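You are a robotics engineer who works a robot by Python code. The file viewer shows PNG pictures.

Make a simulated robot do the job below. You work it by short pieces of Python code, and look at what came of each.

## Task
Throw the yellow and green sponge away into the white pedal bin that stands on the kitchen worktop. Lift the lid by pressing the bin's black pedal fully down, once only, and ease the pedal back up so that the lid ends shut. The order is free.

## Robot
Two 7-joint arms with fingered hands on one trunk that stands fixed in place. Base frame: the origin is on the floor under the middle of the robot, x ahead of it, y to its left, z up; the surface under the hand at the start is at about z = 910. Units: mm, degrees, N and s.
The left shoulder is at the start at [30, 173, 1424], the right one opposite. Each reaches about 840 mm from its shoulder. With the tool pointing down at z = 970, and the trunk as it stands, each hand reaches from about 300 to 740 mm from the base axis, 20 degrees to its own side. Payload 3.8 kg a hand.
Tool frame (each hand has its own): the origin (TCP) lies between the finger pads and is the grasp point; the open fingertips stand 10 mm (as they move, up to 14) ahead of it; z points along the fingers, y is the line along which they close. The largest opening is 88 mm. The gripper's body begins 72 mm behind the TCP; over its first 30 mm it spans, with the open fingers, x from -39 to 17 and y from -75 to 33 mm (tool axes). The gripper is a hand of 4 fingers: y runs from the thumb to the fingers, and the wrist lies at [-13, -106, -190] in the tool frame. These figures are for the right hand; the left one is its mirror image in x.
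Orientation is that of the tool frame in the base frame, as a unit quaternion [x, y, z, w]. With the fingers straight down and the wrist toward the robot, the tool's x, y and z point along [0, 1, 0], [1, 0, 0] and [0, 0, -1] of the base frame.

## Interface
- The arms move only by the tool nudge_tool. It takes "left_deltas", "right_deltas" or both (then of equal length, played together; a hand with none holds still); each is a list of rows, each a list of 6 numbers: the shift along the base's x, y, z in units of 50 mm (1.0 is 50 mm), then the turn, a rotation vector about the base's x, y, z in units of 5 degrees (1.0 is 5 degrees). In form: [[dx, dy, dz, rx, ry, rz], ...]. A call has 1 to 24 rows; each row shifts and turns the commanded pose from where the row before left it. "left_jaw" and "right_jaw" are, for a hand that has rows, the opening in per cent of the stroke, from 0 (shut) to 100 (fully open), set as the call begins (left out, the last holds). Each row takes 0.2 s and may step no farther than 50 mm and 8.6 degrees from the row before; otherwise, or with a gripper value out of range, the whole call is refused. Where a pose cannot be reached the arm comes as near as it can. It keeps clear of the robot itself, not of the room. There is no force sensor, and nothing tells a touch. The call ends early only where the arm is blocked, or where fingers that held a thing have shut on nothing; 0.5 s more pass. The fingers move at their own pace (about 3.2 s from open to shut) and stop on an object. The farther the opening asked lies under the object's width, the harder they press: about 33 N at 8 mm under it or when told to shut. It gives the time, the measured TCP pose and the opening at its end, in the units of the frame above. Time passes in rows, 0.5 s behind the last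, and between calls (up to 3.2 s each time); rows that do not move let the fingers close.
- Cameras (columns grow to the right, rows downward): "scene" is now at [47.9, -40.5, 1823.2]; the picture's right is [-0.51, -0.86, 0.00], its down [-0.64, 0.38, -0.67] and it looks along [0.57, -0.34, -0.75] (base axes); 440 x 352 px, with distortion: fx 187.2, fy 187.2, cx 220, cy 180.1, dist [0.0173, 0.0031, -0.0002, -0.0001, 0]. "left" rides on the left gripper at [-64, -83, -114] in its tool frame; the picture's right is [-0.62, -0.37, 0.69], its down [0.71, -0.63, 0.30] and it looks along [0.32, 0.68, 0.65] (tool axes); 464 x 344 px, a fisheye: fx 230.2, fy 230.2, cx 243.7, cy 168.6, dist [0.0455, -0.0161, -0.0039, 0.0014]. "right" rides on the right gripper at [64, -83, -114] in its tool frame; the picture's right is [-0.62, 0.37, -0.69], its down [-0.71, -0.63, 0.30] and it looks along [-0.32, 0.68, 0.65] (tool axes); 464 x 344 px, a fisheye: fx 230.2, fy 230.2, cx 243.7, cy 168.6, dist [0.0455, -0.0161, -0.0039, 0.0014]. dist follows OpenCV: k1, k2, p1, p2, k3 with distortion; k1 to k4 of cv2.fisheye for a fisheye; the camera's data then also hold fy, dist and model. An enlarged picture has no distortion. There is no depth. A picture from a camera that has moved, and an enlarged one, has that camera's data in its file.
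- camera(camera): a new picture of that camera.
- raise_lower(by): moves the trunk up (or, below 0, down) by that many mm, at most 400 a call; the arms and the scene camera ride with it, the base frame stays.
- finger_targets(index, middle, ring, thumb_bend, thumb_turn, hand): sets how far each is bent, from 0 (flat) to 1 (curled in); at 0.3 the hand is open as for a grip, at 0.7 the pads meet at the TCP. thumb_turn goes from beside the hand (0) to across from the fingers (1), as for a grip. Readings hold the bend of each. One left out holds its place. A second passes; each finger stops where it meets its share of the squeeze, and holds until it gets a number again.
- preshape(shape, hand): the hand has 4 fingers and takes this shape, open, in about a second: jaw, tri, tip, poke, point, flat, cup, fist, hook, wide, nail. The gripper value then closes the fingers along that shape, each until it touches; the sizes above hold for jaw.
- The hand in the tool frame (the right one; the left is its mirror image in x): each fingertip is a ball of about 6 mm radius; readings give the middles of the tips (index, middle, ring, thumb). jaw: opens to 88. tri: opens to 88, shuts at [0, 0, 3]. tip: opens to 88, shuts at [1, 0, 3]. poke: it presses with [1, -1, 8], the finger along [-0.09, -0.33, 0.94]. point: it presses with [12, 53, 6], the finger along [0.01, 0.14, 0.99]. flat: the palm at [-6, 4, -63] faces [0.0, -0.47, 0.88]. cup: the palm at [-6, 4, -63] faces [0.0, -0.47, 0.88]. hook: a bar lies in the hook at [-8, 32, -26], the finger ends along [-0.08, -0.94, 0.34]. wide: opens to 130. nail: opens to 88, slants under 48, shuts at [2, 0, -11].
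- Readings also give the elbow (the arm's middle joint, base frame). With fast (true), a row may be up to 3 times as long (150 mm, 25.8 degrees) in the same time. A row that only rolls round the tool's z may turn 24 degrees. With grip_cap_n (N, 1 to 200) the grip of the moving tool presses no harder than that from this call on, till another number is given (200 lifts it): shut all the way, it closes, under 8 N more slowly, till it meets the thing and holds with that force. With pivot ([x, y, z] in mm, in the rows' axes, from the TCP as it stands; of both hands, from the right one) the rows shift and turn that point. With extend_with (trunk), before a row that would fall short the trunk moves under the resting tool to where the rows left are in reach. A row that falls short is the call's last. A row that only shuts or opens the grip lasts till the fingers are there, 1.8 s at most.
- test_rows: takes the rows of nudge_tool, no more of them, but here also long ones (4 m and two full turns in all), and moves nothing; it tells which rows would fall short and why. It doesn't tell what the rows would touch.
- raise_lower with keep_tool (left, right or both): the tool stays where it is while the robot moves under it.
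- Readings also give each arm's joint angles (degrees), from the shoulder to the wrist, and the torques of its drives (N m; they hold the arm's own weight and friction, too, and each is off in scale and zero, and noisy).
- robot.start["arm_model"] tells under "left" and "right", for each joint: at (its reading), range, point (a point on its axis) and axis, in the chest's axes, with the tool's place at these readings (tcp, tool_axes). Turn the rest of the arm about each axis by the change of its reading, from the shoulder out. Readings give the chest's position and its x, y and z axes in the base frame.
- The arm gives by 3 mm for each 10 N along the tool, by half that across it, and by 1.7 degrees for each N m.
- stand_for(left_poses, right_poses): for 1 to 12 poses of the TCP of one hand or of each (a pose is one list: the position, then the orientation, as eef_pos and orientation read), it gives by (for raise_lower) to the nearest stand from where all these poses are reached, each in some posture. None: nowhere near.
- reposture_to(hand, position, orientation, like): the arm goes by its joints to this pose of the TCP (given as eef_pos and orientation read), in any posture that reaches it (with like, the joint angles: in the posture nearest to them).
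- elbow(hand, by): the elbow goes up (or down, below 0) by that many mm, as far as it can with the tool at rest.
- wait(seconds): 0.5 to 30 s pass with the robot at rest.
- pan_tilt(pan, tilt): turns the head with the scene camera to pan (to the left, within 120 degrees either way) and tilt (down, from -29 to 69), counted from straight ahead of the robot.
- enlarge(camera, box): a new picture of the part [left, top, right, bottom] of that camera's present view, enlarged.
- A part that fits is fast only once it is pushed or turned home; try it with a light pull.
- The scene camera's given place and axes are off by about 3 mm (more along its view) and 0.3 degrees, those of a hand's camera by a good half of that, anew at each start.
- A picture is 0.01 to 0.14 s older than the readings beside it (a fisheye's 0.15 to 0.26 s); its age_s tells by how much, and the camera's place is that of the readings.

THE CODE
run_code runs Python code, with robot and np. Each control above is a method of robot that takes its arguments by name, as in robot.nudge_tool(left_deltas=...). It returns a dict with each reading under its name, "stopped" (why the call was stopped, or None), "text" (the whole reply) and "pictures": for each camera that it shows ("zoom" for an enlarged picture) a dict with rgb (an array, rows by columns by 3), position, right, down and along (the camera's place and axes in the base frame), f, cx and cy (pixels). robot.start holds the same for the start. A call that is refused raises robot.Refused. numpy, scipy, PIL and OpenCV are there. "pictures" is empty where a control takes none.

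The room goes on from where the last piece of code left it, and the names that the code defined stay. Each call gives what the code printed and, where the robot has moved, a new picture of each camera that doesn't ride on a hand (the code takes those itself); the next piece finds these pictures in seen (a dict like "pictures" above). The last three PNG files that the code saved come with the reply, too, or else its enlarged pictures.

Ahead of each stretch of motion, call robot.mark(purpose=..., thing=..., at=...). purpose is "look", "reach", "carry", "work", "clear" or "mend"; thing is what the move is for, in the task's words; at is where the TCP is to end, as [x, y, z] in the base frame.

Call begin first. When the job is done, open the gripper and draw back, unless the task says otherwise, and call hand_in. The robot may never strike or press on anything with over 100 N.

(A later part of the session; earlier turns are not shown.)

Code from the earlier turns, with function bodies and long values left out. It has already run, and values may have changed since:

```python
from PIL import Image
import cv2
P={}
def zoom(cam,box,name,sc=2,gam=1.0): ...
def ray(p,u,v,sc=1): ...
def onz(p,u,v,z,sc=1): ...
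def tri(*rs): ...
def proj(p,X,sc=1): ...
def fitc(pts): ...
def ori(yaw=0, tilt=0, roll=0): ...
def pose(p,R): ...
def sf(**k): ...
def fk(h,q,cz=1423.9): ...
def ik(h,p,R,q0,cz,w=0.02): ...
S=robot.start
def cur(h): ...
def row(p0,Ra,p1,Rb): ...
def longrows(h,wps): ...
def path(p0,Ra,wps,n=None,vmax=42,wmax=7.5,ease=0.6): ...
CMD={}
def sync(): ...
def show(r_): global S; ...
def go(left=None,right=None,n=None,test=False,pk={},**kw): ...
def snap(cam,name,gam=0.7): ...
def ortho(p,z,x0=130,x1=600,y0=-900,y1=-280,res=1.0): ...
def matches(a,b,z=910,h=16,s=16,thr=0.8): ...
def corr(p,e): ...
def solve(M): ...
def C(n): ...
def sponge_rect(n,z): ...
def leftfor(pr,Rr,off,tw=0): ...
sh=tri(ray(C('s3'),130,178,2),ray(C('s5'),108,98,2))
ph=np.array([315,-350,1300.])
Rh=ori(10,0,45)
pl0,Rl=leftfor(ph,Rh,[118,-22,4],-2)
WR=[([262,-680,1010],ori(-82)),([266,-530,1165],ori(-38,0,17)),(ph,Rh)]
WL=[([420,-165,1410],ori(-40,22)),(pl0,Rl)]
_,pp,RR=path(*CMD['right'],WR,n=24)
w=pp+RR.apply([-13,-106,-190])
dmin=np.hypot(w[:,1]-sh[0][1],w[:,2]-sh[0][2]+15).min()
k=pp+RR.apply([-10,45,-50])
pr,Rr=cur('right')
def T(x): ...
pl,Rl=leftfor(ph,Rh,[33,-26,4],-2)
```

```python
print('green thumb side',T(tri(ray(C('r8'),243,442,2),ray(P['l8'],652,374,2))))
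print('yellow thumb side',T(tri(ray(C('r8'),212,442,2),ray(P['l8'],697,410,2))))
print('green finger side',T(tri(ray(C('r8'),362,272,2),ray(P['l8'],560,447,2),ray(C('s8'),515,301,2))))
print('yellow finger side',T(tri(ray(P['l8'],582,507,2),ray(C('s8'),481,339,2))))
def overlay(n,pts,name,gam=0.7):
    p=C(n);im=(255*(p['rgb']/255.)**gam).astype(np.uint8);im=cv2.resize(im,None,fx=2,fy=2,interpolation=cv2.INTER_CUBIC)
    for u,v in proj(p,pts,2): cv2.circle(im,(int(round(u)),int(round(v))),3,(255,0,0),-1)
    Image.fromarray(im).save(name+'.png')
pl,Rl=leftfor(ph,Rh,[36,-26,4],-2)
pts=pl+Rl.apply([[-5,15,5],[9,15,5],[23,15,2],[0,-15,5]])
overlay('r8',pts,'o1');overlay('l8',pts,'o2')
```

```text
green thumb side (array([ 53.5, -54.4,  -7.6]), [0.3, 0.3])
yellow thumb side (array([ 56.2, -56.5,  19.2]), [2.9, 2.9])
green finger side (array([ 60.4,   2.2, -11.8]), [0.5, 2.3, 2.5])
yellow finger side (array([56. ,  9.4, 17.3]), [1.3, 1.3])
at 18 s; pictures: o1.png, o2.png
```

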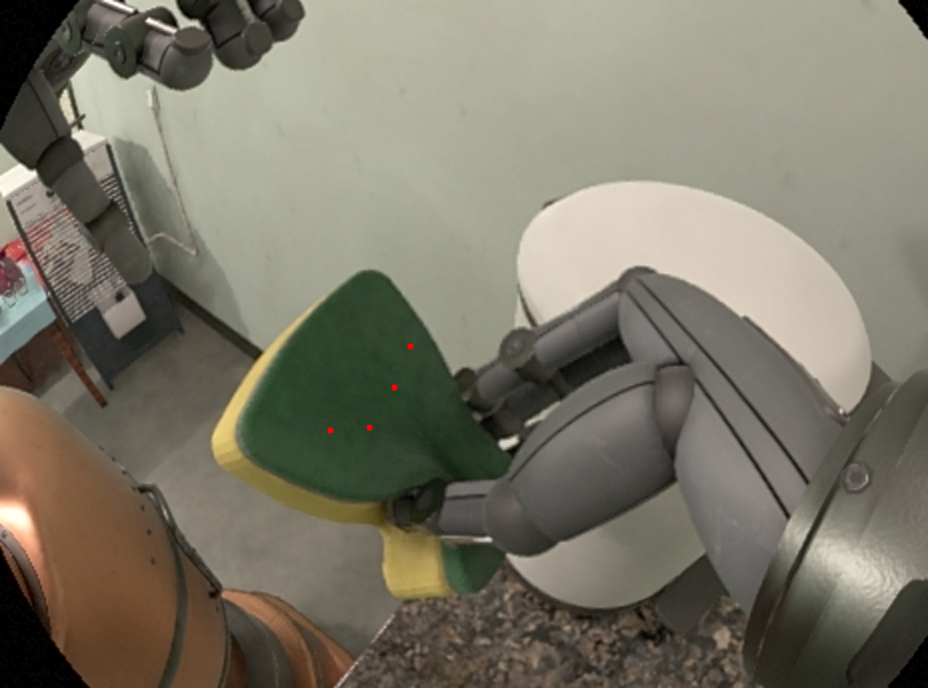

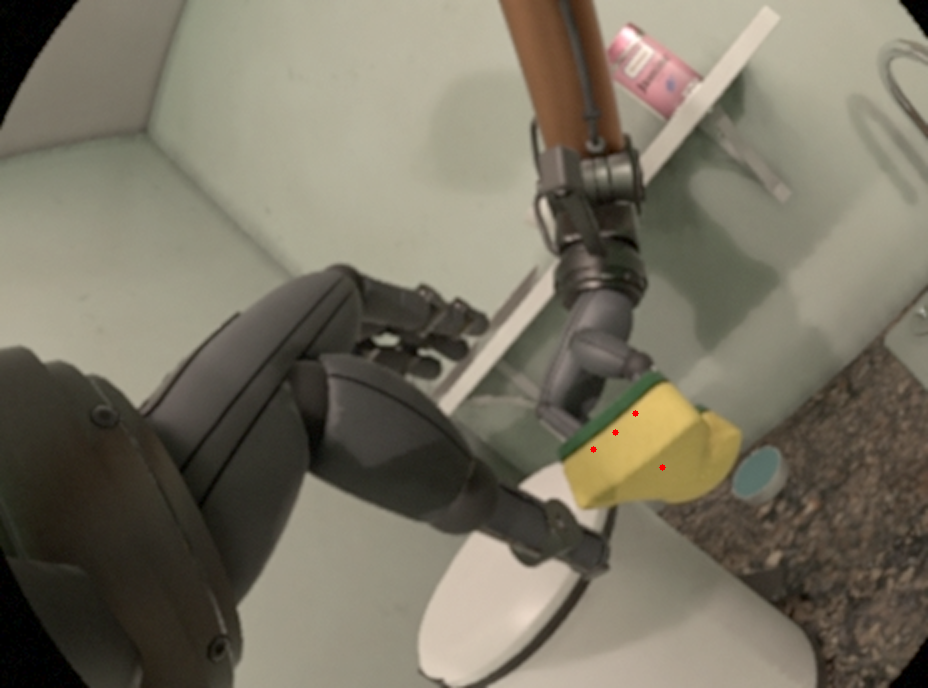

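```python
pl,Rl=leftfor(pr,Rr,[37,-27,4],-4)
robot.mark(purpose='reach',thing='yellow and green sponge',at=[float(x) for x in pl])
r_=go(left=[(pl,Rl)],n=5,left_jaw=68,grip_cap_n=9)
if r_ and not r_['stopped']:
    show(robot.nudge_tool(left_deltas=[[0]*6],left_jaw=14,grip_cap_n=9))
snap('right','r9');snap('left','l9');zoom('scene',[210,130,310,210],'s9',gam=0.7)
```

```text
left_deltas 5 max step 21.2 0.5
stopped None t 19.1 chest [0.8, 0.4, 1322.7]
left [282.9, -327.4, 1323.2] [0.92, 0.093, 0.061, 0.375] open 61.9 bend [0.43, 0.43, 0.42, 0.42, 0.99] 
  q [-1.5, 73.5, 70.2, 120.4, -161.0, 38.1, 88.3] tq [-3.37, -11.13, 5.95, -1.43, -0.49, -0.08, 0.08] elbow [340.9, 160.8, 1410.1] 
  tips [[-5.1, 34.4, 3.9], [9.0, 35.5, 3.0], [22.9, 37.7, -0.6], [0.0, -36.4, 3.9]]
right [314.7, -350.7, 1299.3] [0.596, 0.705, 0.246, -0.294] open 7.2 bend [0.72, 0.72, 0.71, 0.55, 0.99] 
  q [102.5, 9.1, 53.4, 112.0, -143.3, -67.4, 114.7] tq [-1.31, -9.13, 2.48, -3.95, 0.61, -0.4, 0.07] elbow [44.2, -356.1, 1592.1] 
  tips [[7.7, -1.4, 0.9], [-9.2, -1.1, 3.9], [-23.9, 0.8, 1.4], [2.3, -33.5, 1.9]]
stopped None t 21.4 chest [1.0, 0.3, 1322.7]
left [282.7, -327.5, 1323.7] [0.92, 0.095, 0.063, 0.375] open 12.6 bend [0.67, 0.67, 0.68, 0.6, 1.0] 
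  q [-1.5, 73.4, 70.3, 120.5, -161.0, 38.1, 88.3] tq [-3.54, -10.86, 6.03, -1.37, -0.38, -0.21, 0.05] elbow [342.4, 162.9, 1411.7] 
  tips [[-5.1, 8.9, 2.6], [9.1, 9.3, 2.9], [22.3, 7.3, 1.7], [-0.9, -17.3, 2.6]]
right [314.7, -350.5, 1299.1] [0.595, 0.706, 0.246, -0.294] open 7.2 bend [0.71, 0.72, 0.71, 0.55, 0.99] 
  q [102.5, 9.1, 53.4, 112.1, -143.3, -67.4, 114.7] tq [-1.1, -9.39, 2.43, -4.36, 0.71, -0.2, 0.11] elbow [44.2, -356.1, 1592.1] 
  tips [[7.7, -1.4, 0.9], [-9.2, -1.1, 3.9], [-23.9, 0.8, 1.4], [2.3, -33.5, 1.9]]
s9 4.39 times; it has an f, cx and cy of its own (351, 440, 3) {'position': array([  47.9,  -40.6, 1722.9]), 'right': array([-0.5126, -0.8586,  0.    ]), 'down': array([-0.6403,  0.3823, -0.6662]), 'along': array([ 0.5721, -0.3415, -0.7457]), 'f': 820.9, 'cx': 45.3, 'cy': 219.4, 'age_s': 0.042}
at 21 s; pictures: scene, r9.png, l9.png, s9.png
```

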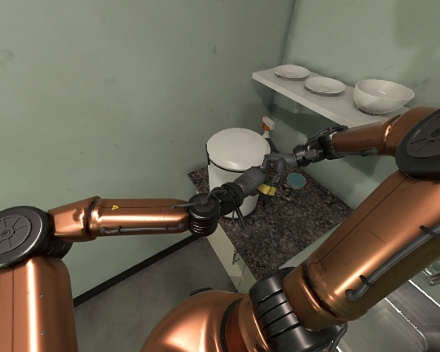

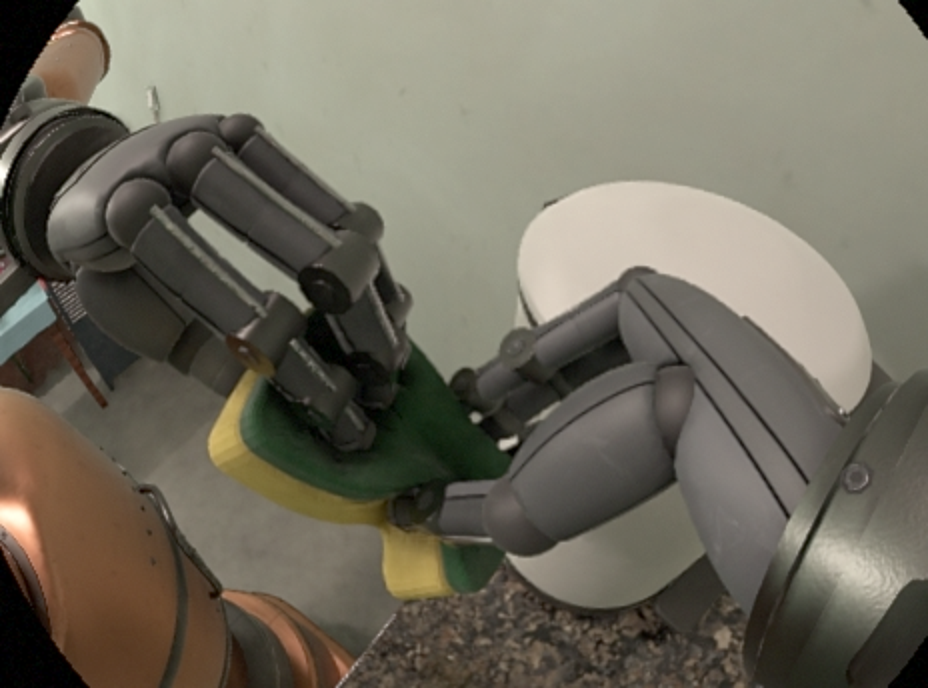

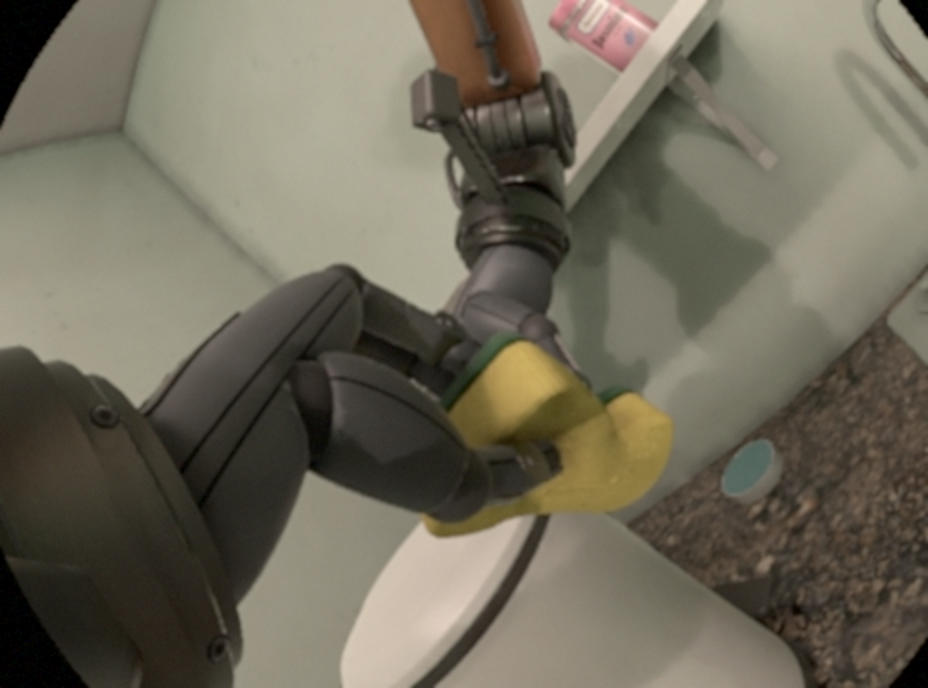

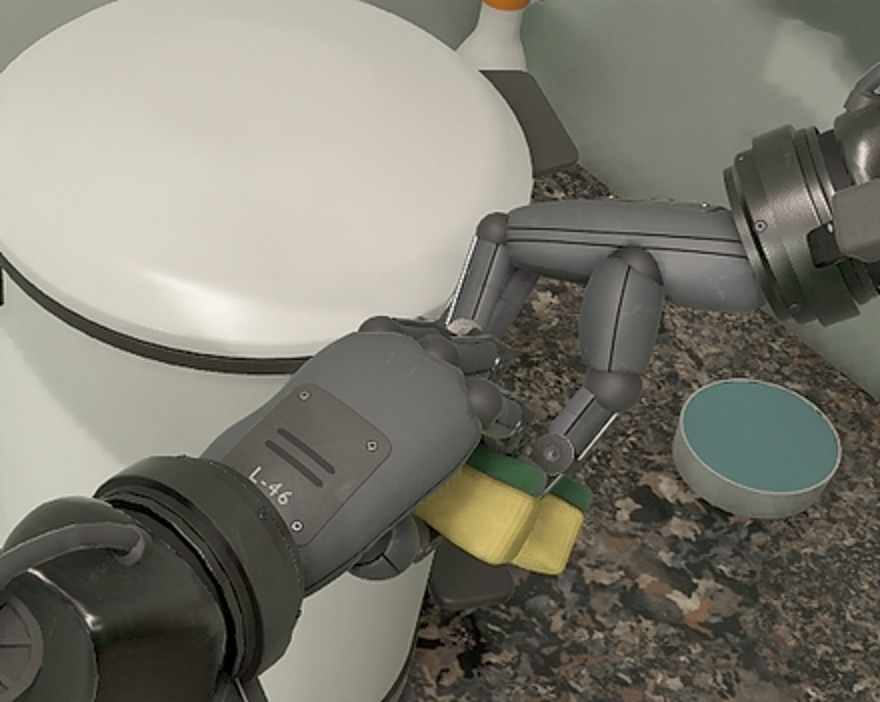

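```python
p1=ph+Rh.apply([-3,-17,0])
robot.mark(purpose='clear',thing='yellow and green sponge',at=[float(x) for x in p1])
go(right=[(p1,Rh)],n=10,right_jaw=100)
snap('right','r10');snap('left','l10')
```

```text
right_deltas 10 max step 2.2 0.0
stopped None t 24.5 chest [1.0, 0.3, 1322.7]
left [282.8, -325.7, 1323.3] [0.92, 0.095, 0.062, 0.375] open 10.9 bend [0.65, 0.66, 0.68, 0.6, 1.0] 
  q [-1.5, 73.4, 70.3, 120.5, -160.9, 38.1, 88.3] tq [-3.32, -10.83, 5.86, -1.62, -0.43, -0.07, -0.02] elbow [340.7, 161.8, 1415.2] 
  tips [[-4.3, 10.3, 4.1], [9.4, 10.8, 2.9], [24.1, 7.5, 1.1], [-0.9, -20.7, 3.4]]
right [298.3, -354.2, 1296.4] [0.596, 0.705, 0.247, -0.295] open 83.8 bend [0.31, 0.3, 0.29, 0.26, 0.97] 
  q [104.4, 7.9, 52.0, 113.1, -142.7, -69.4, 111.8] tq [-1.6, -8.8, 2.49, -4.33, 0.57, -0.4, 0.13] elbow [41.3, -346.9, 1597.2] 
  tips [[4.9, 49.0, 1.8], [-8.9, 50.1, 2.8], [-22.7, 51.1, -0.4], [0.6, -51.4, 0.8]]
at 24 s; pictures: scene, r10.png, l10.png
```

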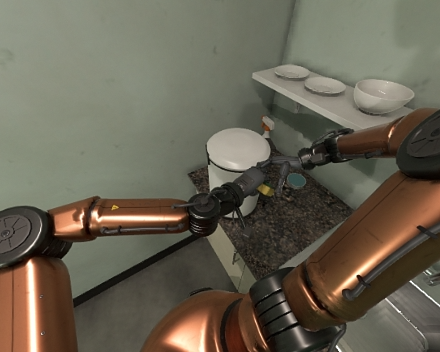

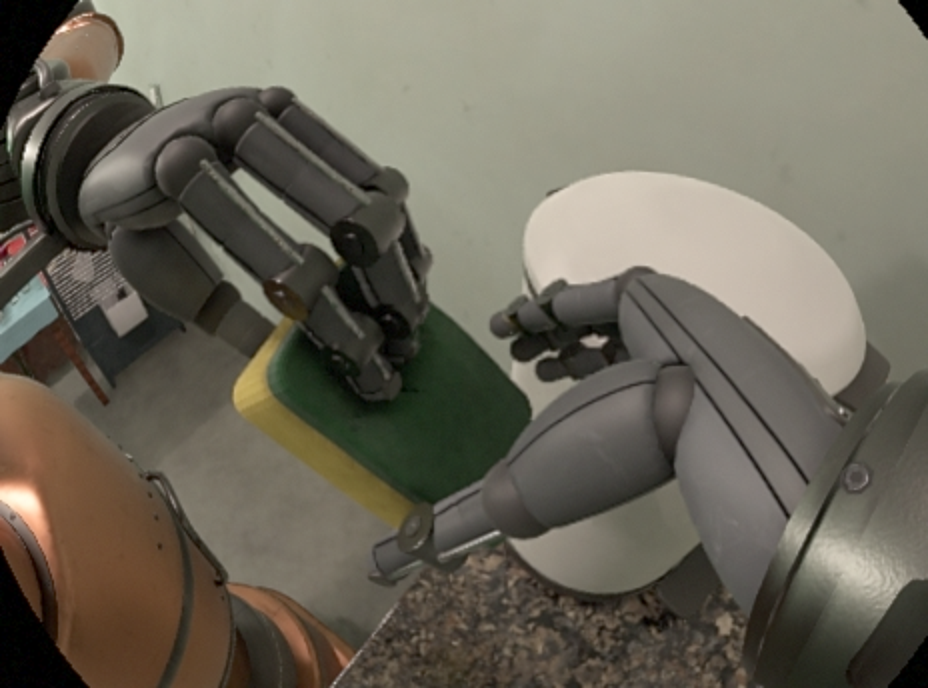

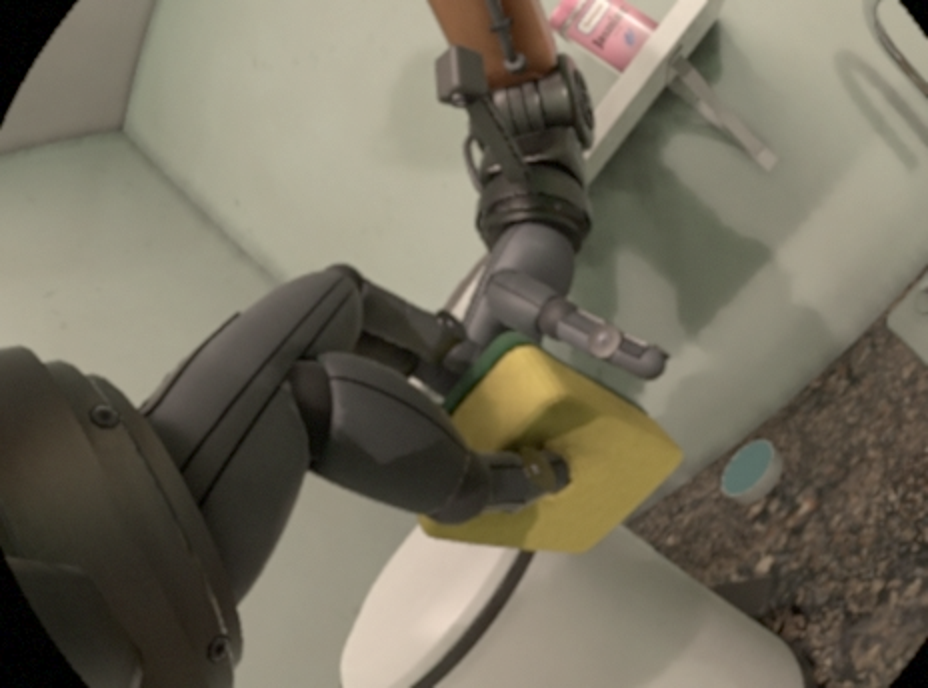

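```python
B=np.array([514,-409.]);nn=np.array([-0.354,-0.935]);uu=np.array([0.935,-0.354])
def binp(r_,u_,z): return np.r_[B+nn*r_+uu*u_,z]
def tobin(p): p=np.atleast_2d(p);return np.c_[(p[:,:2]-B)@nn,(p[:,:2]-B)@uu,p[:,2]].round(1)
Rp=ori(10,12,13)
WR=[(p1+Rh.apply([-50,0,-28]),Rh),([315,-500,1165],ori(10,5,28)),([412,-560,1030],Rp)]
_,pp,RR=path(*CMD['right'],WR,n=16)
hp=[[12,57,5],[-30,57,5],[20,62,-30],[-39,62,-30],[15,35,-80],[-39,35,-80],[64,-83,-114]]
dm=[min(np.linalg.norm((p+R.apply(h))[:2]-B) for h in hp) for p,R in zip(pp,RR)];print(np.round(dm))
w=pp+RR.apply([-13,-106,-190]);ds=np.hypot(w[:,1]+648,w[:,2]-1400);print(ds.round())
print(Rh.inv().apply(pp-p1)[:7].round())
if min(dm)>140 and ds.min()>85:
    robot.mark(purpose='reach',thing='black pedal',at=[450,-549,968])
    r_=go(right=WR,n=16,grip_cap_n=200)
    if r_ and not r_['stopped']:
        show(robot.preshape(shape='poke',hand='right'))
        snap('right','r11',0.55);snap('left','l11');zoom('scene',[230,165,310,229],'s11',gam=0.6)
```

```text
[147. 143. 141. 141. 143. 146. 151. 157. 161. 160. 157. 151. 146. 143.
 140. 139. 140.]
[135. 123. 106.  86.  67.  54.  51.  61.  79. 100. 121. 142. 161. 178.
 193. 205. 214.]
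[[   0.    0.    0.]
 [ -10.    0.   -7.]
 [ -25.    1.  -16.]
 [ -43.    0.  -25.]
 [ -66.   -1.  -32.]
 [ -92.   -4.  -34.]
 [-121.   -8.  -30.]]
at 24 s; pictures: none, as the robot has not moved
```

```python
WR=[(p1+Rh.apply([-55,0,-8]),ori(10,0,41)),([300,-445,1160],ori(6,4,24)),([335,-515,1075],ori(6,9,16)),([405,-562,1025],Rp)]
_,pp,RR=path(*CMD['right'],WR,n=16)
dm=[min(np.linalg.norm((p+R.apply(h))[:2]-B) for h in hp) for p,R in zip(pp,RR)];print(np.round(dm))
w=pp+RR.apply([-13,-106,-190]);ds=np.hypot(w[:,1]+648,w[:,2]-1400);print(ds.round())
pl,Rl=cur('left')
sp=pl+Rl.apply([[x,y,z] for x in np.linspace(-28,42,8) for y in(-18,0,18) for z in np.linspace(-25,75,11)]+[[x,y,z] for x in (-20,10,39) for y,z in[(30,-20),(35,-70),(0,-100)]])
rp=[[5,49,2],[-23,50,0],[0,-50,1],[5,-40,-30],[5,-30,-70],[-6,4,-63],[12,20,-65],[64,-83,-114],[-10,-60,-125]]
for h in rp: print(h,np.round([np.linalg.norm(sp-(p+R.apply(h)),axis=1).min() for p,R in zip(pp,RR)]))
```

```text
[147. 144. 141. 140. 144. 149. 153. 156. 158. 158. 156. 153. 149. 146.
 144. 144. 144.]
[135. 126. 113. 101.  94.  98. 110. 127. 141. 152. 162. 173. 185. 195.
 205. 213. 219.]
[5, 49, 2] [ 16.  16.  17.  20.  39.  62.  89. 117. 148. 179. 209. 235. 259. 279.
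 296. 310. 320.]
[-23, 50, 0] [ 15.  17.  25.  43.  65.  89. 115. 142. 172. 202. 231. 258. 282. 302.
 319. 332. 342.]
[0, -50, 1] [ 15.  17.  17.  22.  41.  64.  90. 119. 150. 181. 211. 238. 262. 283.
 300. 314. 324.]
[5, -40, -30] [ 17.  20.  24.  26.  36.  53.  76. 102. 130. 160. 189. 216. 240. 261.
 278. 292. 302.]
[5, -30, -70] [ 57.  60.  63.  65.  65.  66.  72.  89. 113. 142. 170. 196. 220. 240.
 257. 270. 280.]
[-6, 4, -63] [ 50.  53.  57.  61.  67.  73.  84. 102. 126. 155. 183. 210. 234. 253.
 269. 282. 291.]
[12, 20, -65] [ 52.  55.  58.  60.  59.  61.  68.  85. 110. 139. 168. 194. 217. 237.
 253. 265. 275.]
[64, -83, -114] [102. 104. 107. 112. 109.  98.  85.  77.  83.  98. 117. 137. 156. 173.
 188. 200. 210.]
[-10, -60, -125] [114. 118. 121. 124. 124. 121. 117. 118. 130. 149. 171. 194. 214. 232.
 247. 260. 269.]
at 24 s; pictures: none, as the robot has not moved
```

```python
WR=[(p1+Rh.apply([-55,0,-8]),ori(9,1,38)),([295,-442,1160],ori(4,6,22)),([333,-515,1075],ori(6,10,16)),([405,-562,1025],Rp)]
_,pp,RR=path(*CMD['right'],WR,n=16)
dm=[min(np.linalg.norm((p+R.apply(h))[:2]-B) for h in hp) for p,R in zip(pp,RR)]
w=pp+RR.apply([-13,-106,-190]);ds=np.hypot(w[:,1]+648,w[:,2]-1400)
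dc=[min(np.linalg.norm(sp-(p+R.apply(h)),axis=1).min() for p,R in zip(pp,RR)) for h in rp]
print(min(dm),ds.min(),np.round(dc))
if min(dm)>138 and ds.min()>98 and dc[7]>65:
    robot.mark(purpose='reach',thing='black pedal',at=[450,-549,968])
    r_=go(right=WR,n=16,grip_cap_n=200)
    if r_ and not r_['stopped']:
        show(robot.preshape(shape='poke',hand='right'))
        snap('right','r11',0.55);snap('left','l11');zoom('scene',[230,165,310,229],'s11',gam=0.6)
```

```text
141.28549786602738 105.67326136415033 [ 16.  15.  15.  17.  57.  50.  52.  79. 110.]
right_deltas 16 max step 31.8 5.0
stopped None t 28.2 chest [0.1, 0.4, 1323.5]
left [282.7, -325.7, 1323.3] [0.92, 0.095, 0.062, 0.375] open 10.9 bend [0.65, 0.66, 0.68, 0.6, 1.0] 
  q [-1.5, 73.5, 70.3, 120.6, -161.0, 38.2, 88.3] tq [-3.34, -10.61, 5.7, -1.61, -0.41, -0.09, 0.02] elbow [340.4, 164.3, 1413.8] 
  tips [[-4.3, 10.3, 4.1], [9.4, 10.8, 2.9], [24.1, 7.5, 1.1], [-0.9, -20.7, 3.4]]
right [405.6, -561.3, 1022.5] [0.646, 0.748, 0.153, -0.021] open 83.7 bend [0.31, 0.3, 0.29, 0.26, 0.97] 
  q [75.1, 54.3, 21.0, 73.4, -140.9, -42.1, 75.5] tq [-1.93, -17.65, 3.66, -3.23, 0.54, -0.33, 0.09] elbow [115.0, -482.1, 1382.9] 
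  tips [[4.9, 49.0, 1.8], [-8.9, 50.1, 2.8], [-22.7, 51.1, -0.4], [0.6, -51.4, 0.8]]
stopped None t 29.8 chest [0.2, 0.3, 1323.5]
left [282.8, -325.8, 1323.3] [0.92, 0.095, 0.062, 0.375] open 10.9 bend [0.65, 0.66, 0.68, 0.6, 1.0] 
  q [-1.5, 73.5, 70.3, 120.6, -161.0, 38.2, 88.3] tq [-3.57, -11.03, 5.89, -1.44, -0.44, -0.09, 0.01] elbow [340.4, 164.3, 1413.8] 
  tips [[-4.3, 10.3, 4.1], [9.4, 10.8, 2.9], [24.1, 7.5, 1.1], [-0.9, -20.7, 3.4]]
right [405.6, -561.5, 1022.6] [0.646, 0.748, 0.153, -0.021] open 0.0 bend [0.68, 0.91, 0.92, 1.0, 0.91] 
  q [75.2, 54.3, 21.0, 73.5, -140.9, -42.1, 75.5] tq [-2.35, -17.36, 3.22, -3.59, 0.44, -0.35, 0.14] elbow [115.0, -482.1, 1382.9] 
  tips [[1.9, 3.6, 3.4], [-7.6, -2.9, -36.8], [-21.5, -5.9, -43.2], [10.2, 2.2, -31.6]]
s11 5.49 times; it has an f, cx and cy of its own (351, 440, 3) {'position': array([  47.9,  -40.7, 1723.5]), 'right': array([-5.126e-01, -8.586e-01, -1.000e-04]), 'down': array([-0.6403,  0.3823, -0.6662]), 'along': array([ 0.5721, -0.3414, -0.7458]), 'f': 1026.8, 'cx': -53.4, 'cy': 82.6, 'age_s': 0.033}
at 30 s; pictures: scene, r11.png, l11.png, s11.png
```

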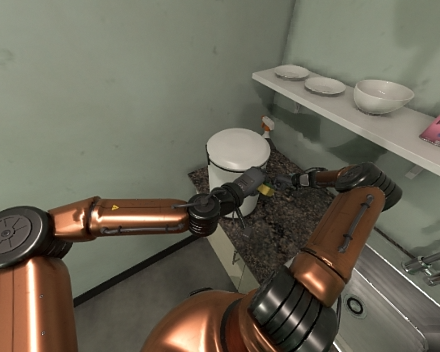

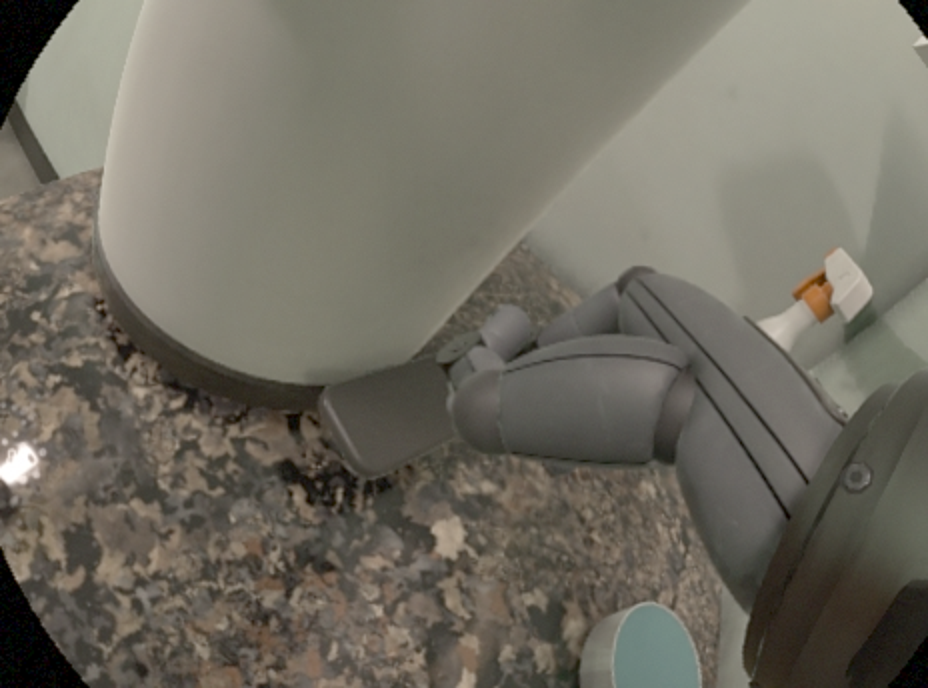

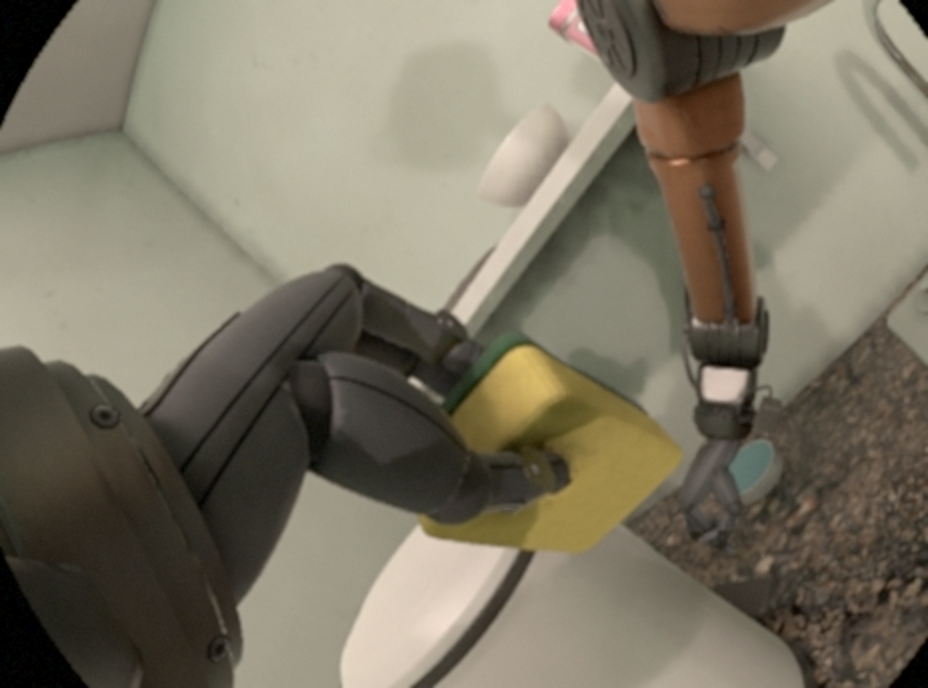

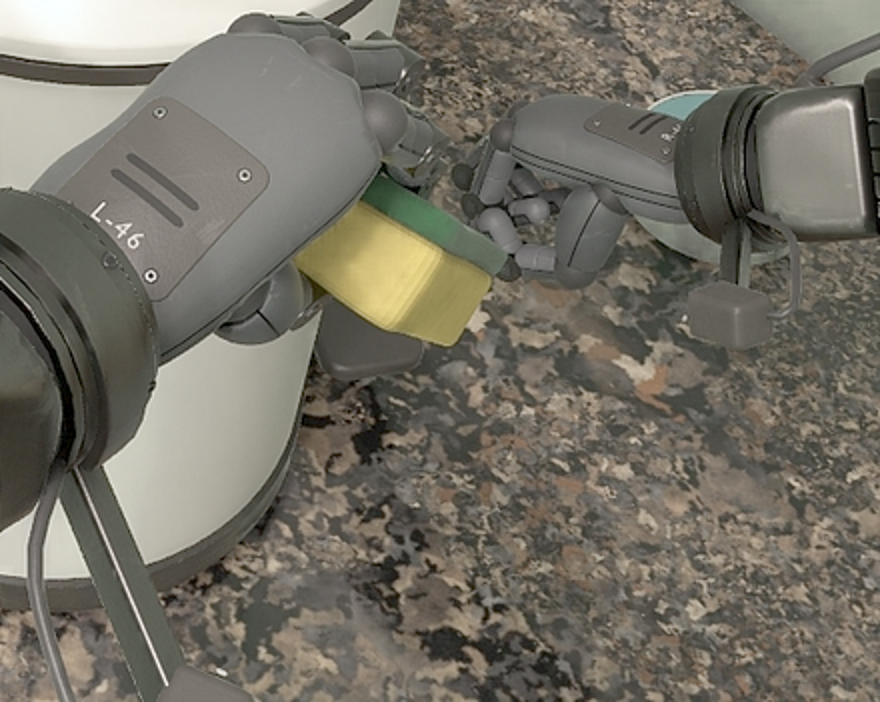

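```python
zoom('right',[140,155,240,255],'r12',gam=0.5)
def TB(x): return tobin(x[0]),x[1]
print('outer corner',TB(tri(ray(C('r11'),367,476,2),ray(C('r3'),566,282,2),ray(C('s1'),329,367,2))))
print('inner corner',TB(tri(ray(C('r11'),325,393,2),ray(C('r3'),534,222,2))))
for zz in (945,950,955,960):
    print(zz,tobin(np.array([onz(C('r11'),*a,zz,2) for a in [(385,472),(452,437),(358,464),(328,403),(345,381),(420,358)]])).tolist())
print(fitc([onz(C('r11'),u,v,911,2) for u,v in [(93,250),(102,295),(130,343),(180,381),(240,403),(300,409)]]))
overlay('r12',np.array([binp(r_,u_,z_) for r_,z_ in[(169,957),(153,954),(125,949)] for u_ in(-46,-10,0,46)]),'o3',0.5)
```

```text
r12 4.15 times; it has an f, cx and cy of its own (464, 464, 3) {'position': array([ 294.1, -537.2, 1129.8]), 'right': array([ 0.347 , -0.726 ,  0.5937]), 'down': array([-0.4452, -0.6847, -0.5771]), 'along': array([ 0.8255, -0.0641, -0.5608]), 'f': 955.1, 'cx': 479.1, 'cy': 62.3, 'age_s': 0.151}
outer corner (array([[168.3, -41.6, 947.5]]), [1.9, 1.4, 1.5])
inner corner (array([[124.2, -41.5, 950.4]]), [1.4, 1.4])
945 [[169.5, -32.0, 945.0], [169.0, 18.8, 945.0], [160.4, -42.9, 945.0], [126.9, -40.5, 945.0], [118.4, -24.8, 945.0], [117.9, 31.9, 945.0]]
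950 [[170.1, -35.5, 950.0], [169.7, 13.9, 950.0], [161.4, -46.1, 950.0], [128.8, -43.7, 950.0], [120.4, -28.4, 950.0], [120.0, 26.7, 950.0]]
955 [[170.8, -39.0, 955.0], [170.4, 9.0, 955.0], [162.3, -49.3, 955.0], [130.6, -47.0, 955.0], [122.5, -32.1, 955.0], [122.1, 21.4, 955.0]]
960 [[171.5, -42.5, 960.0], [171.1, 4.2, 960.0], [163.2, -52.5, 960.0], [132.5, -50.2, 960.0], [124.6, -35.8, 960.0], [124.2, 16.2, 960.0]]
(array([ 505.2, -405.4,  115.9]), np.float64(0.6))
at 30 s; pictures: r12.png, o3.png
```

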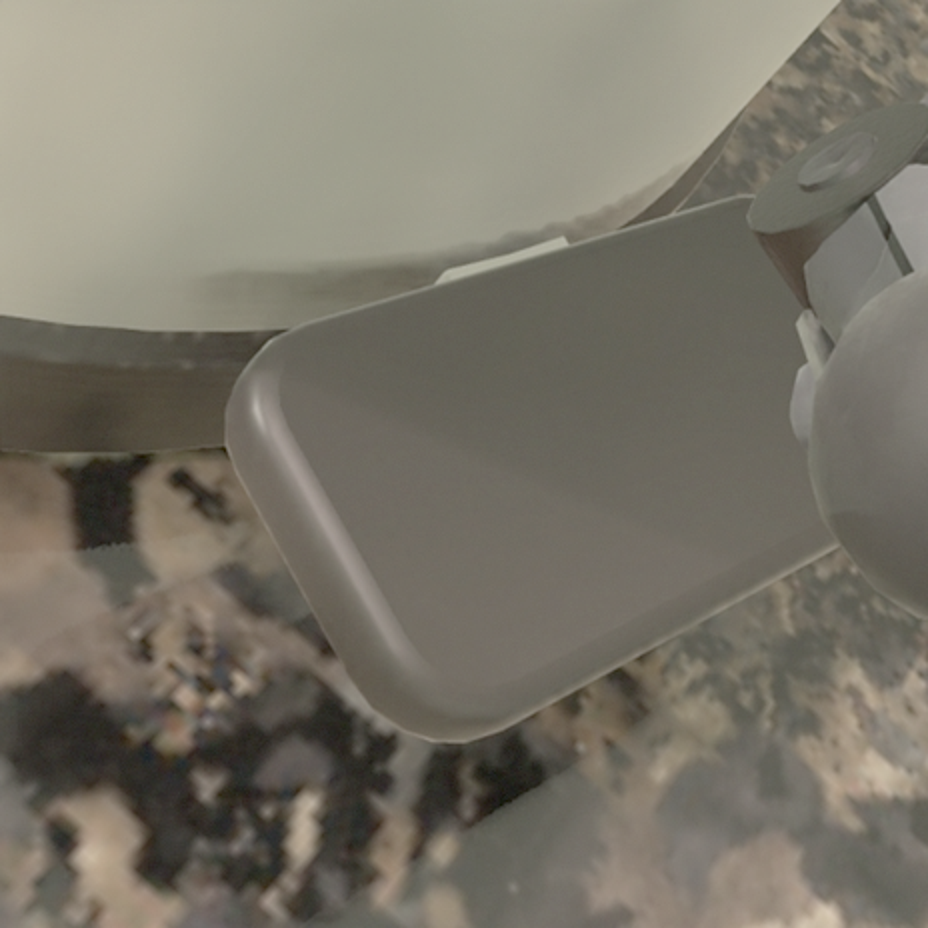

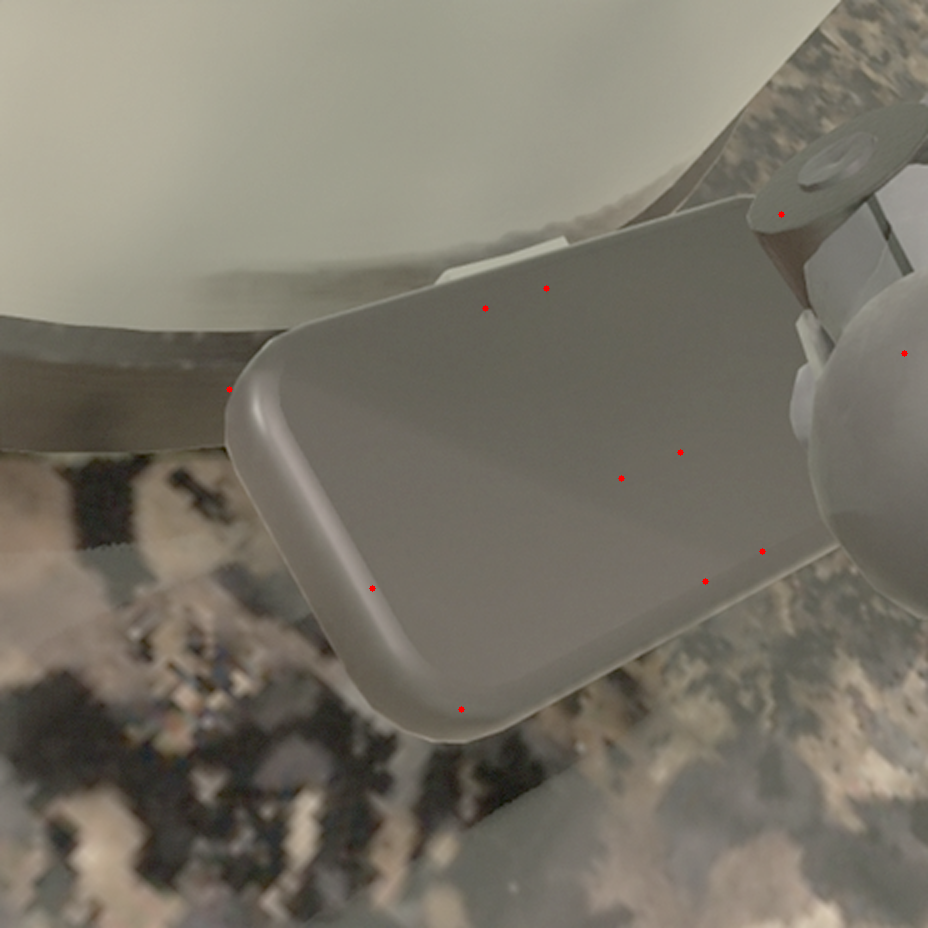

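```python
tipc=np.array([1.9,3.6,3.4])
def tcp_for(zb,r_=149,u_=-3): return binp(r_,u_,zb+6)-Rp.apply(tipc)
def tipnow():
    p,R=cur('right');t=tobin(p+R.apply(S['right_fingertips'][0]))[0];t[2]-=6;return t
robot.mark(purpose='reach',thing='black pedal',at=[float(x) for x in tcp_for(960)])
r_=go(right=[(tcp_for(982,153,-15),Rp),(tcp_for(960),Rp)],n=6)
print('tip',tipnow())
if r_ and not r_['stopped'] and abs(tipnow()[0]-149)<4:
    snap('right','r13',0.55)
    robot.mark(purpose='work',thing='black pedal',at=[float(x) for x in tcp_for(925)])
    go(right=[(tcp_for(936),Rp)],n=10)
    print('tip',tipnow())
    snap('right','r14',0.55);snap('left','l14')
```

```text
right_deltas 6 max step 16.4 0.0
stopped None t 31.5 chest [0.3, 0.3, 1323.5]
left [282.9, -325.8, 1323.3] [0.921, 0.094, 0.061, 0.374] open 10.9 bend [0.65, 0.66, 0.68, 0.6, 1.0] 
  q [-1.5, 73.5, 70.3, 120.6, -161.0, 38.2, 88.3] tq [-3.35, -10.54, 5.89, -1.61, -0.44, -0.12, 0.0] elbow [340.4, 164.3, 1413.8] 
  tips [[-4.3, 10.3, 4.1], [9.4, 10.8, 2.9], [24.1, 7.5, 1.1], [-0.9, -20.7, 3.4]]
right [455.0, -549.1, 966.1] [0.646, 0.748, 0.153, -0.021] open 0.0 bend [0.71, 0.93, 0.95, 1.0, 1.0] 
  q [67.7, 65.7, 17.9, 60.5, -140.4, -41.3, 77.3] tq [-3.11, -17.6, 3.31, -3.37, 0.6, -0.27, 0.09] elbow [154.5, -473.0, 1325.4] 
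  tips [[2.5, 0.7, 3.1], [-8.0, -2.6, -39.1], [-20.7, -6.1, -45.7], [5.0, -2.9, -35.5]]
tip [148.5  -6.  957.9]
right_deltas 10 max step 3.1 0.0
stopped None t 34.0 chest [-1.9, 1.2, 1324.5]
left [281.8, -325.6, 1324.0] [0.92, 0.095, 0.062, 0.375] open 10.9 bend [0.65, 0.66, 0.68, 0.6, 1.0] 
  q [-1.5, 73.5, 70.3, 120.6, -161.0, 38.2, 88.3] tq [-3.32, -11.12, 6.01, -1.81, -0.44, -0.09, -0.01] elbow [340.4, 164.3, 1413.8] 
  tips [[-4.3, 10.3, 4.1], [9.4, 10.8, 2.9], [24.1, 7.5, 1.1], [-0.9, -20.7, 3.4]]
right [456.4, -549.3, 949.7] [0.645, 0.748, 0.155, -0.019] open 0.0 bend [0.71, 0.93, 0.95, 1.0, 1.0] 
  q [67.1, 69.2, 17.1, 56.2, -139.9, -42.5, 76.7] tq [-0.43, -11.86, -0.68, -2.89, -0.67, 1.22, -0.16] elbow [163.4, -468.0, 1305.2] 
  tips [[2.6, -1.6, 2.1], [-8.0, -2.6, -39.1], [-20.7, -6.1, -45.7], [5.0, -2.9, -35.5]]
tip [149.5  -6.7 942. ]
at 34 s; pictures: scene, r13.png, r14.png, l14.png
```

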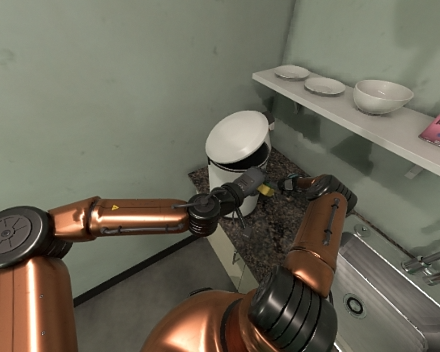

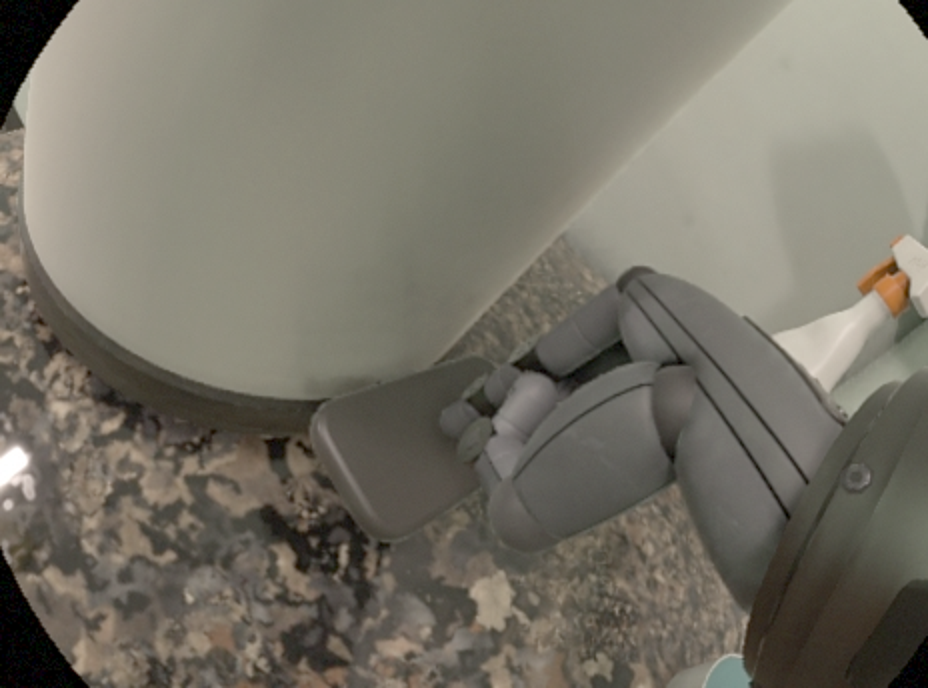

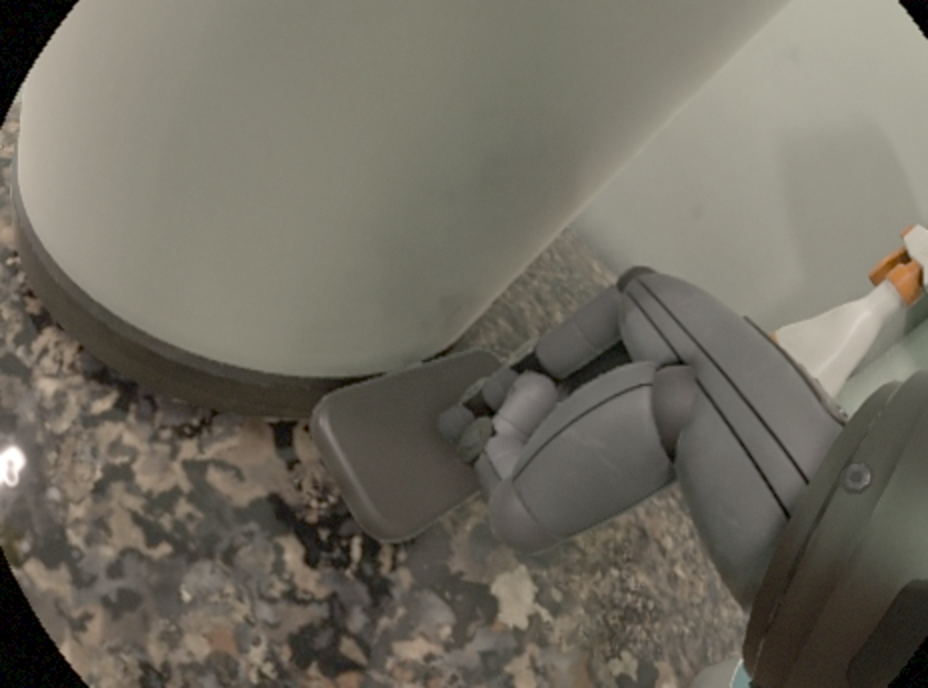

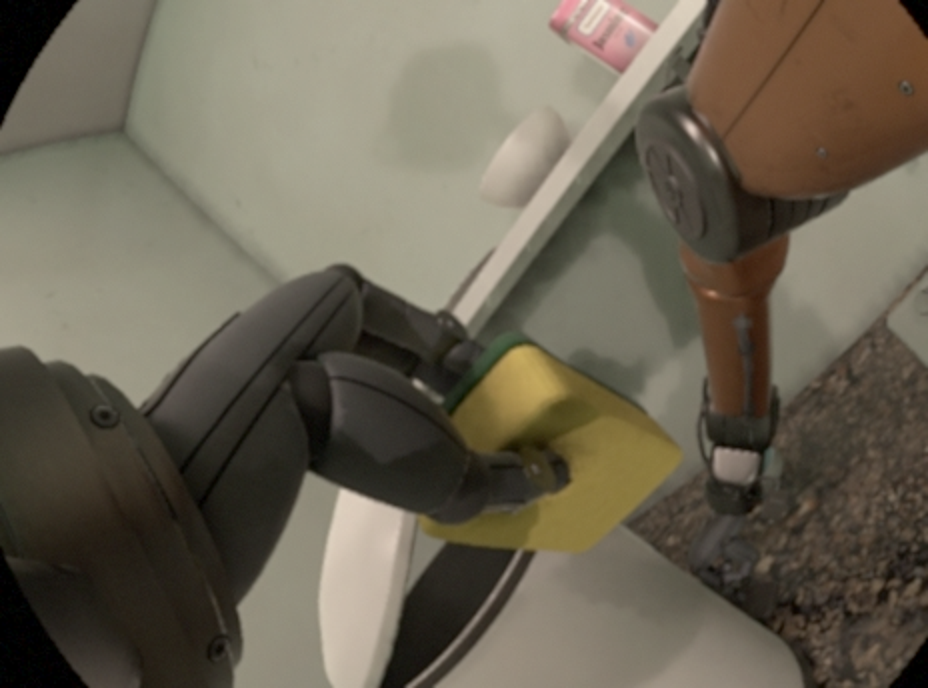

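```python
def lidpts(a):
    a=np.radians(a);o=[]
    for t in np.radians(np.arange(0,360,15)):
        d=126+126*np.cos(t);o.append(binp(-126+d*np.cos(a),126*np.sin(t),1266+d*np.sin(a)))
    return np.array(o)
zoom('scene',[180,70,310,230],'s14',gam=0.8);overlay('s14',lidpts(28),'s14',0.8)
go(right=[(tcp_for(920),Rp)],n=7)
print('tip',tipnow())
zoom('scene',[180,70,310,230],'s15',gam=0.8);overlay('s15',lidpts(62),'s15',0.8)
snap('right','r15',0.55)
```

```text
s14 2.20 times; it has an f, cx and cy of its own (351, 440, 3) {'position': array([  46.5,  -38.7, 1723.6]), 'right': array([-5.126e-01, -8.586e-01,  5.000e-04]), 'down': array([-0.6398,  0.3815, -0.6672]), 'along': array([ 0.5727, -0.3423, -0.7449]), 'f': 412.5, 'cx': 165.1, 'cy': 240.8, 'age_s': 0.054}
right_deltas 7 max step 3.0 0.0
stopped None t 35.9 chest [-1.8, 1.0, 1324.6]
left [281.8, -325.8, 1324.0] [0.92, 0.095, 0.062, 0.375] open 10.9 bend [0.65, 0.66, 0.68, 0.6, 1.0] 
  q [-1.5, 73.5, 70.3, 120.6, -161.0, 38.2, 88.3] tq [-3.32, -10.95, 5.97, -1.77, -0.43, -0.11, 0.0] elbow [340.4, 164.3, 1413.8] 
  tips [[-4.3, 10.3, 4.1], [9.4, 10.8, 2.9], [24.1, 7.5, 1.1], [-0.9, -20.7, 3.4]]
right [455.5, -548.5, 933.2] [0.645, 0.748, 0.156, -0.019] open 0.0 bend [0.71, 0.93, 0.95, 1.0, 1.0] 
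  q [66.8, 72.1, 16.4, 52.9, -139.7, -43.3, 76.3] tq [0.06, -11.53, -0.3, -2.4, -0.58, 1.17, -0.19] elbow [162.6, -471.2, 1286.5] 
  tips [[2.1, 0.2, 3.5], [-8.0, -2.6, -39.1], [-20.7, -6.1, -45.7], [5.0, -2.9, -35.5]]
tip [148.2  -5.9 924.4]
s15 2.20 times; it has an f, cx and cy of its own (351, 440, 3) {'position': array([  46.6,  -38.9, 1723.6]), 'right': array([-5.126e-01, -8.586e-01,  4.000e-04]), 'down': array([-0.6398,  0.3816, -0.6671]), 'along': array([ 0.5727, -0.3423, -0.7449]), 'f': 412.5, 'cx': 165.1, 'cy': 240.8, 'age_s': 0.022}
at 36 s; pictures: scene, s14.png, s15.png, r15.png
```

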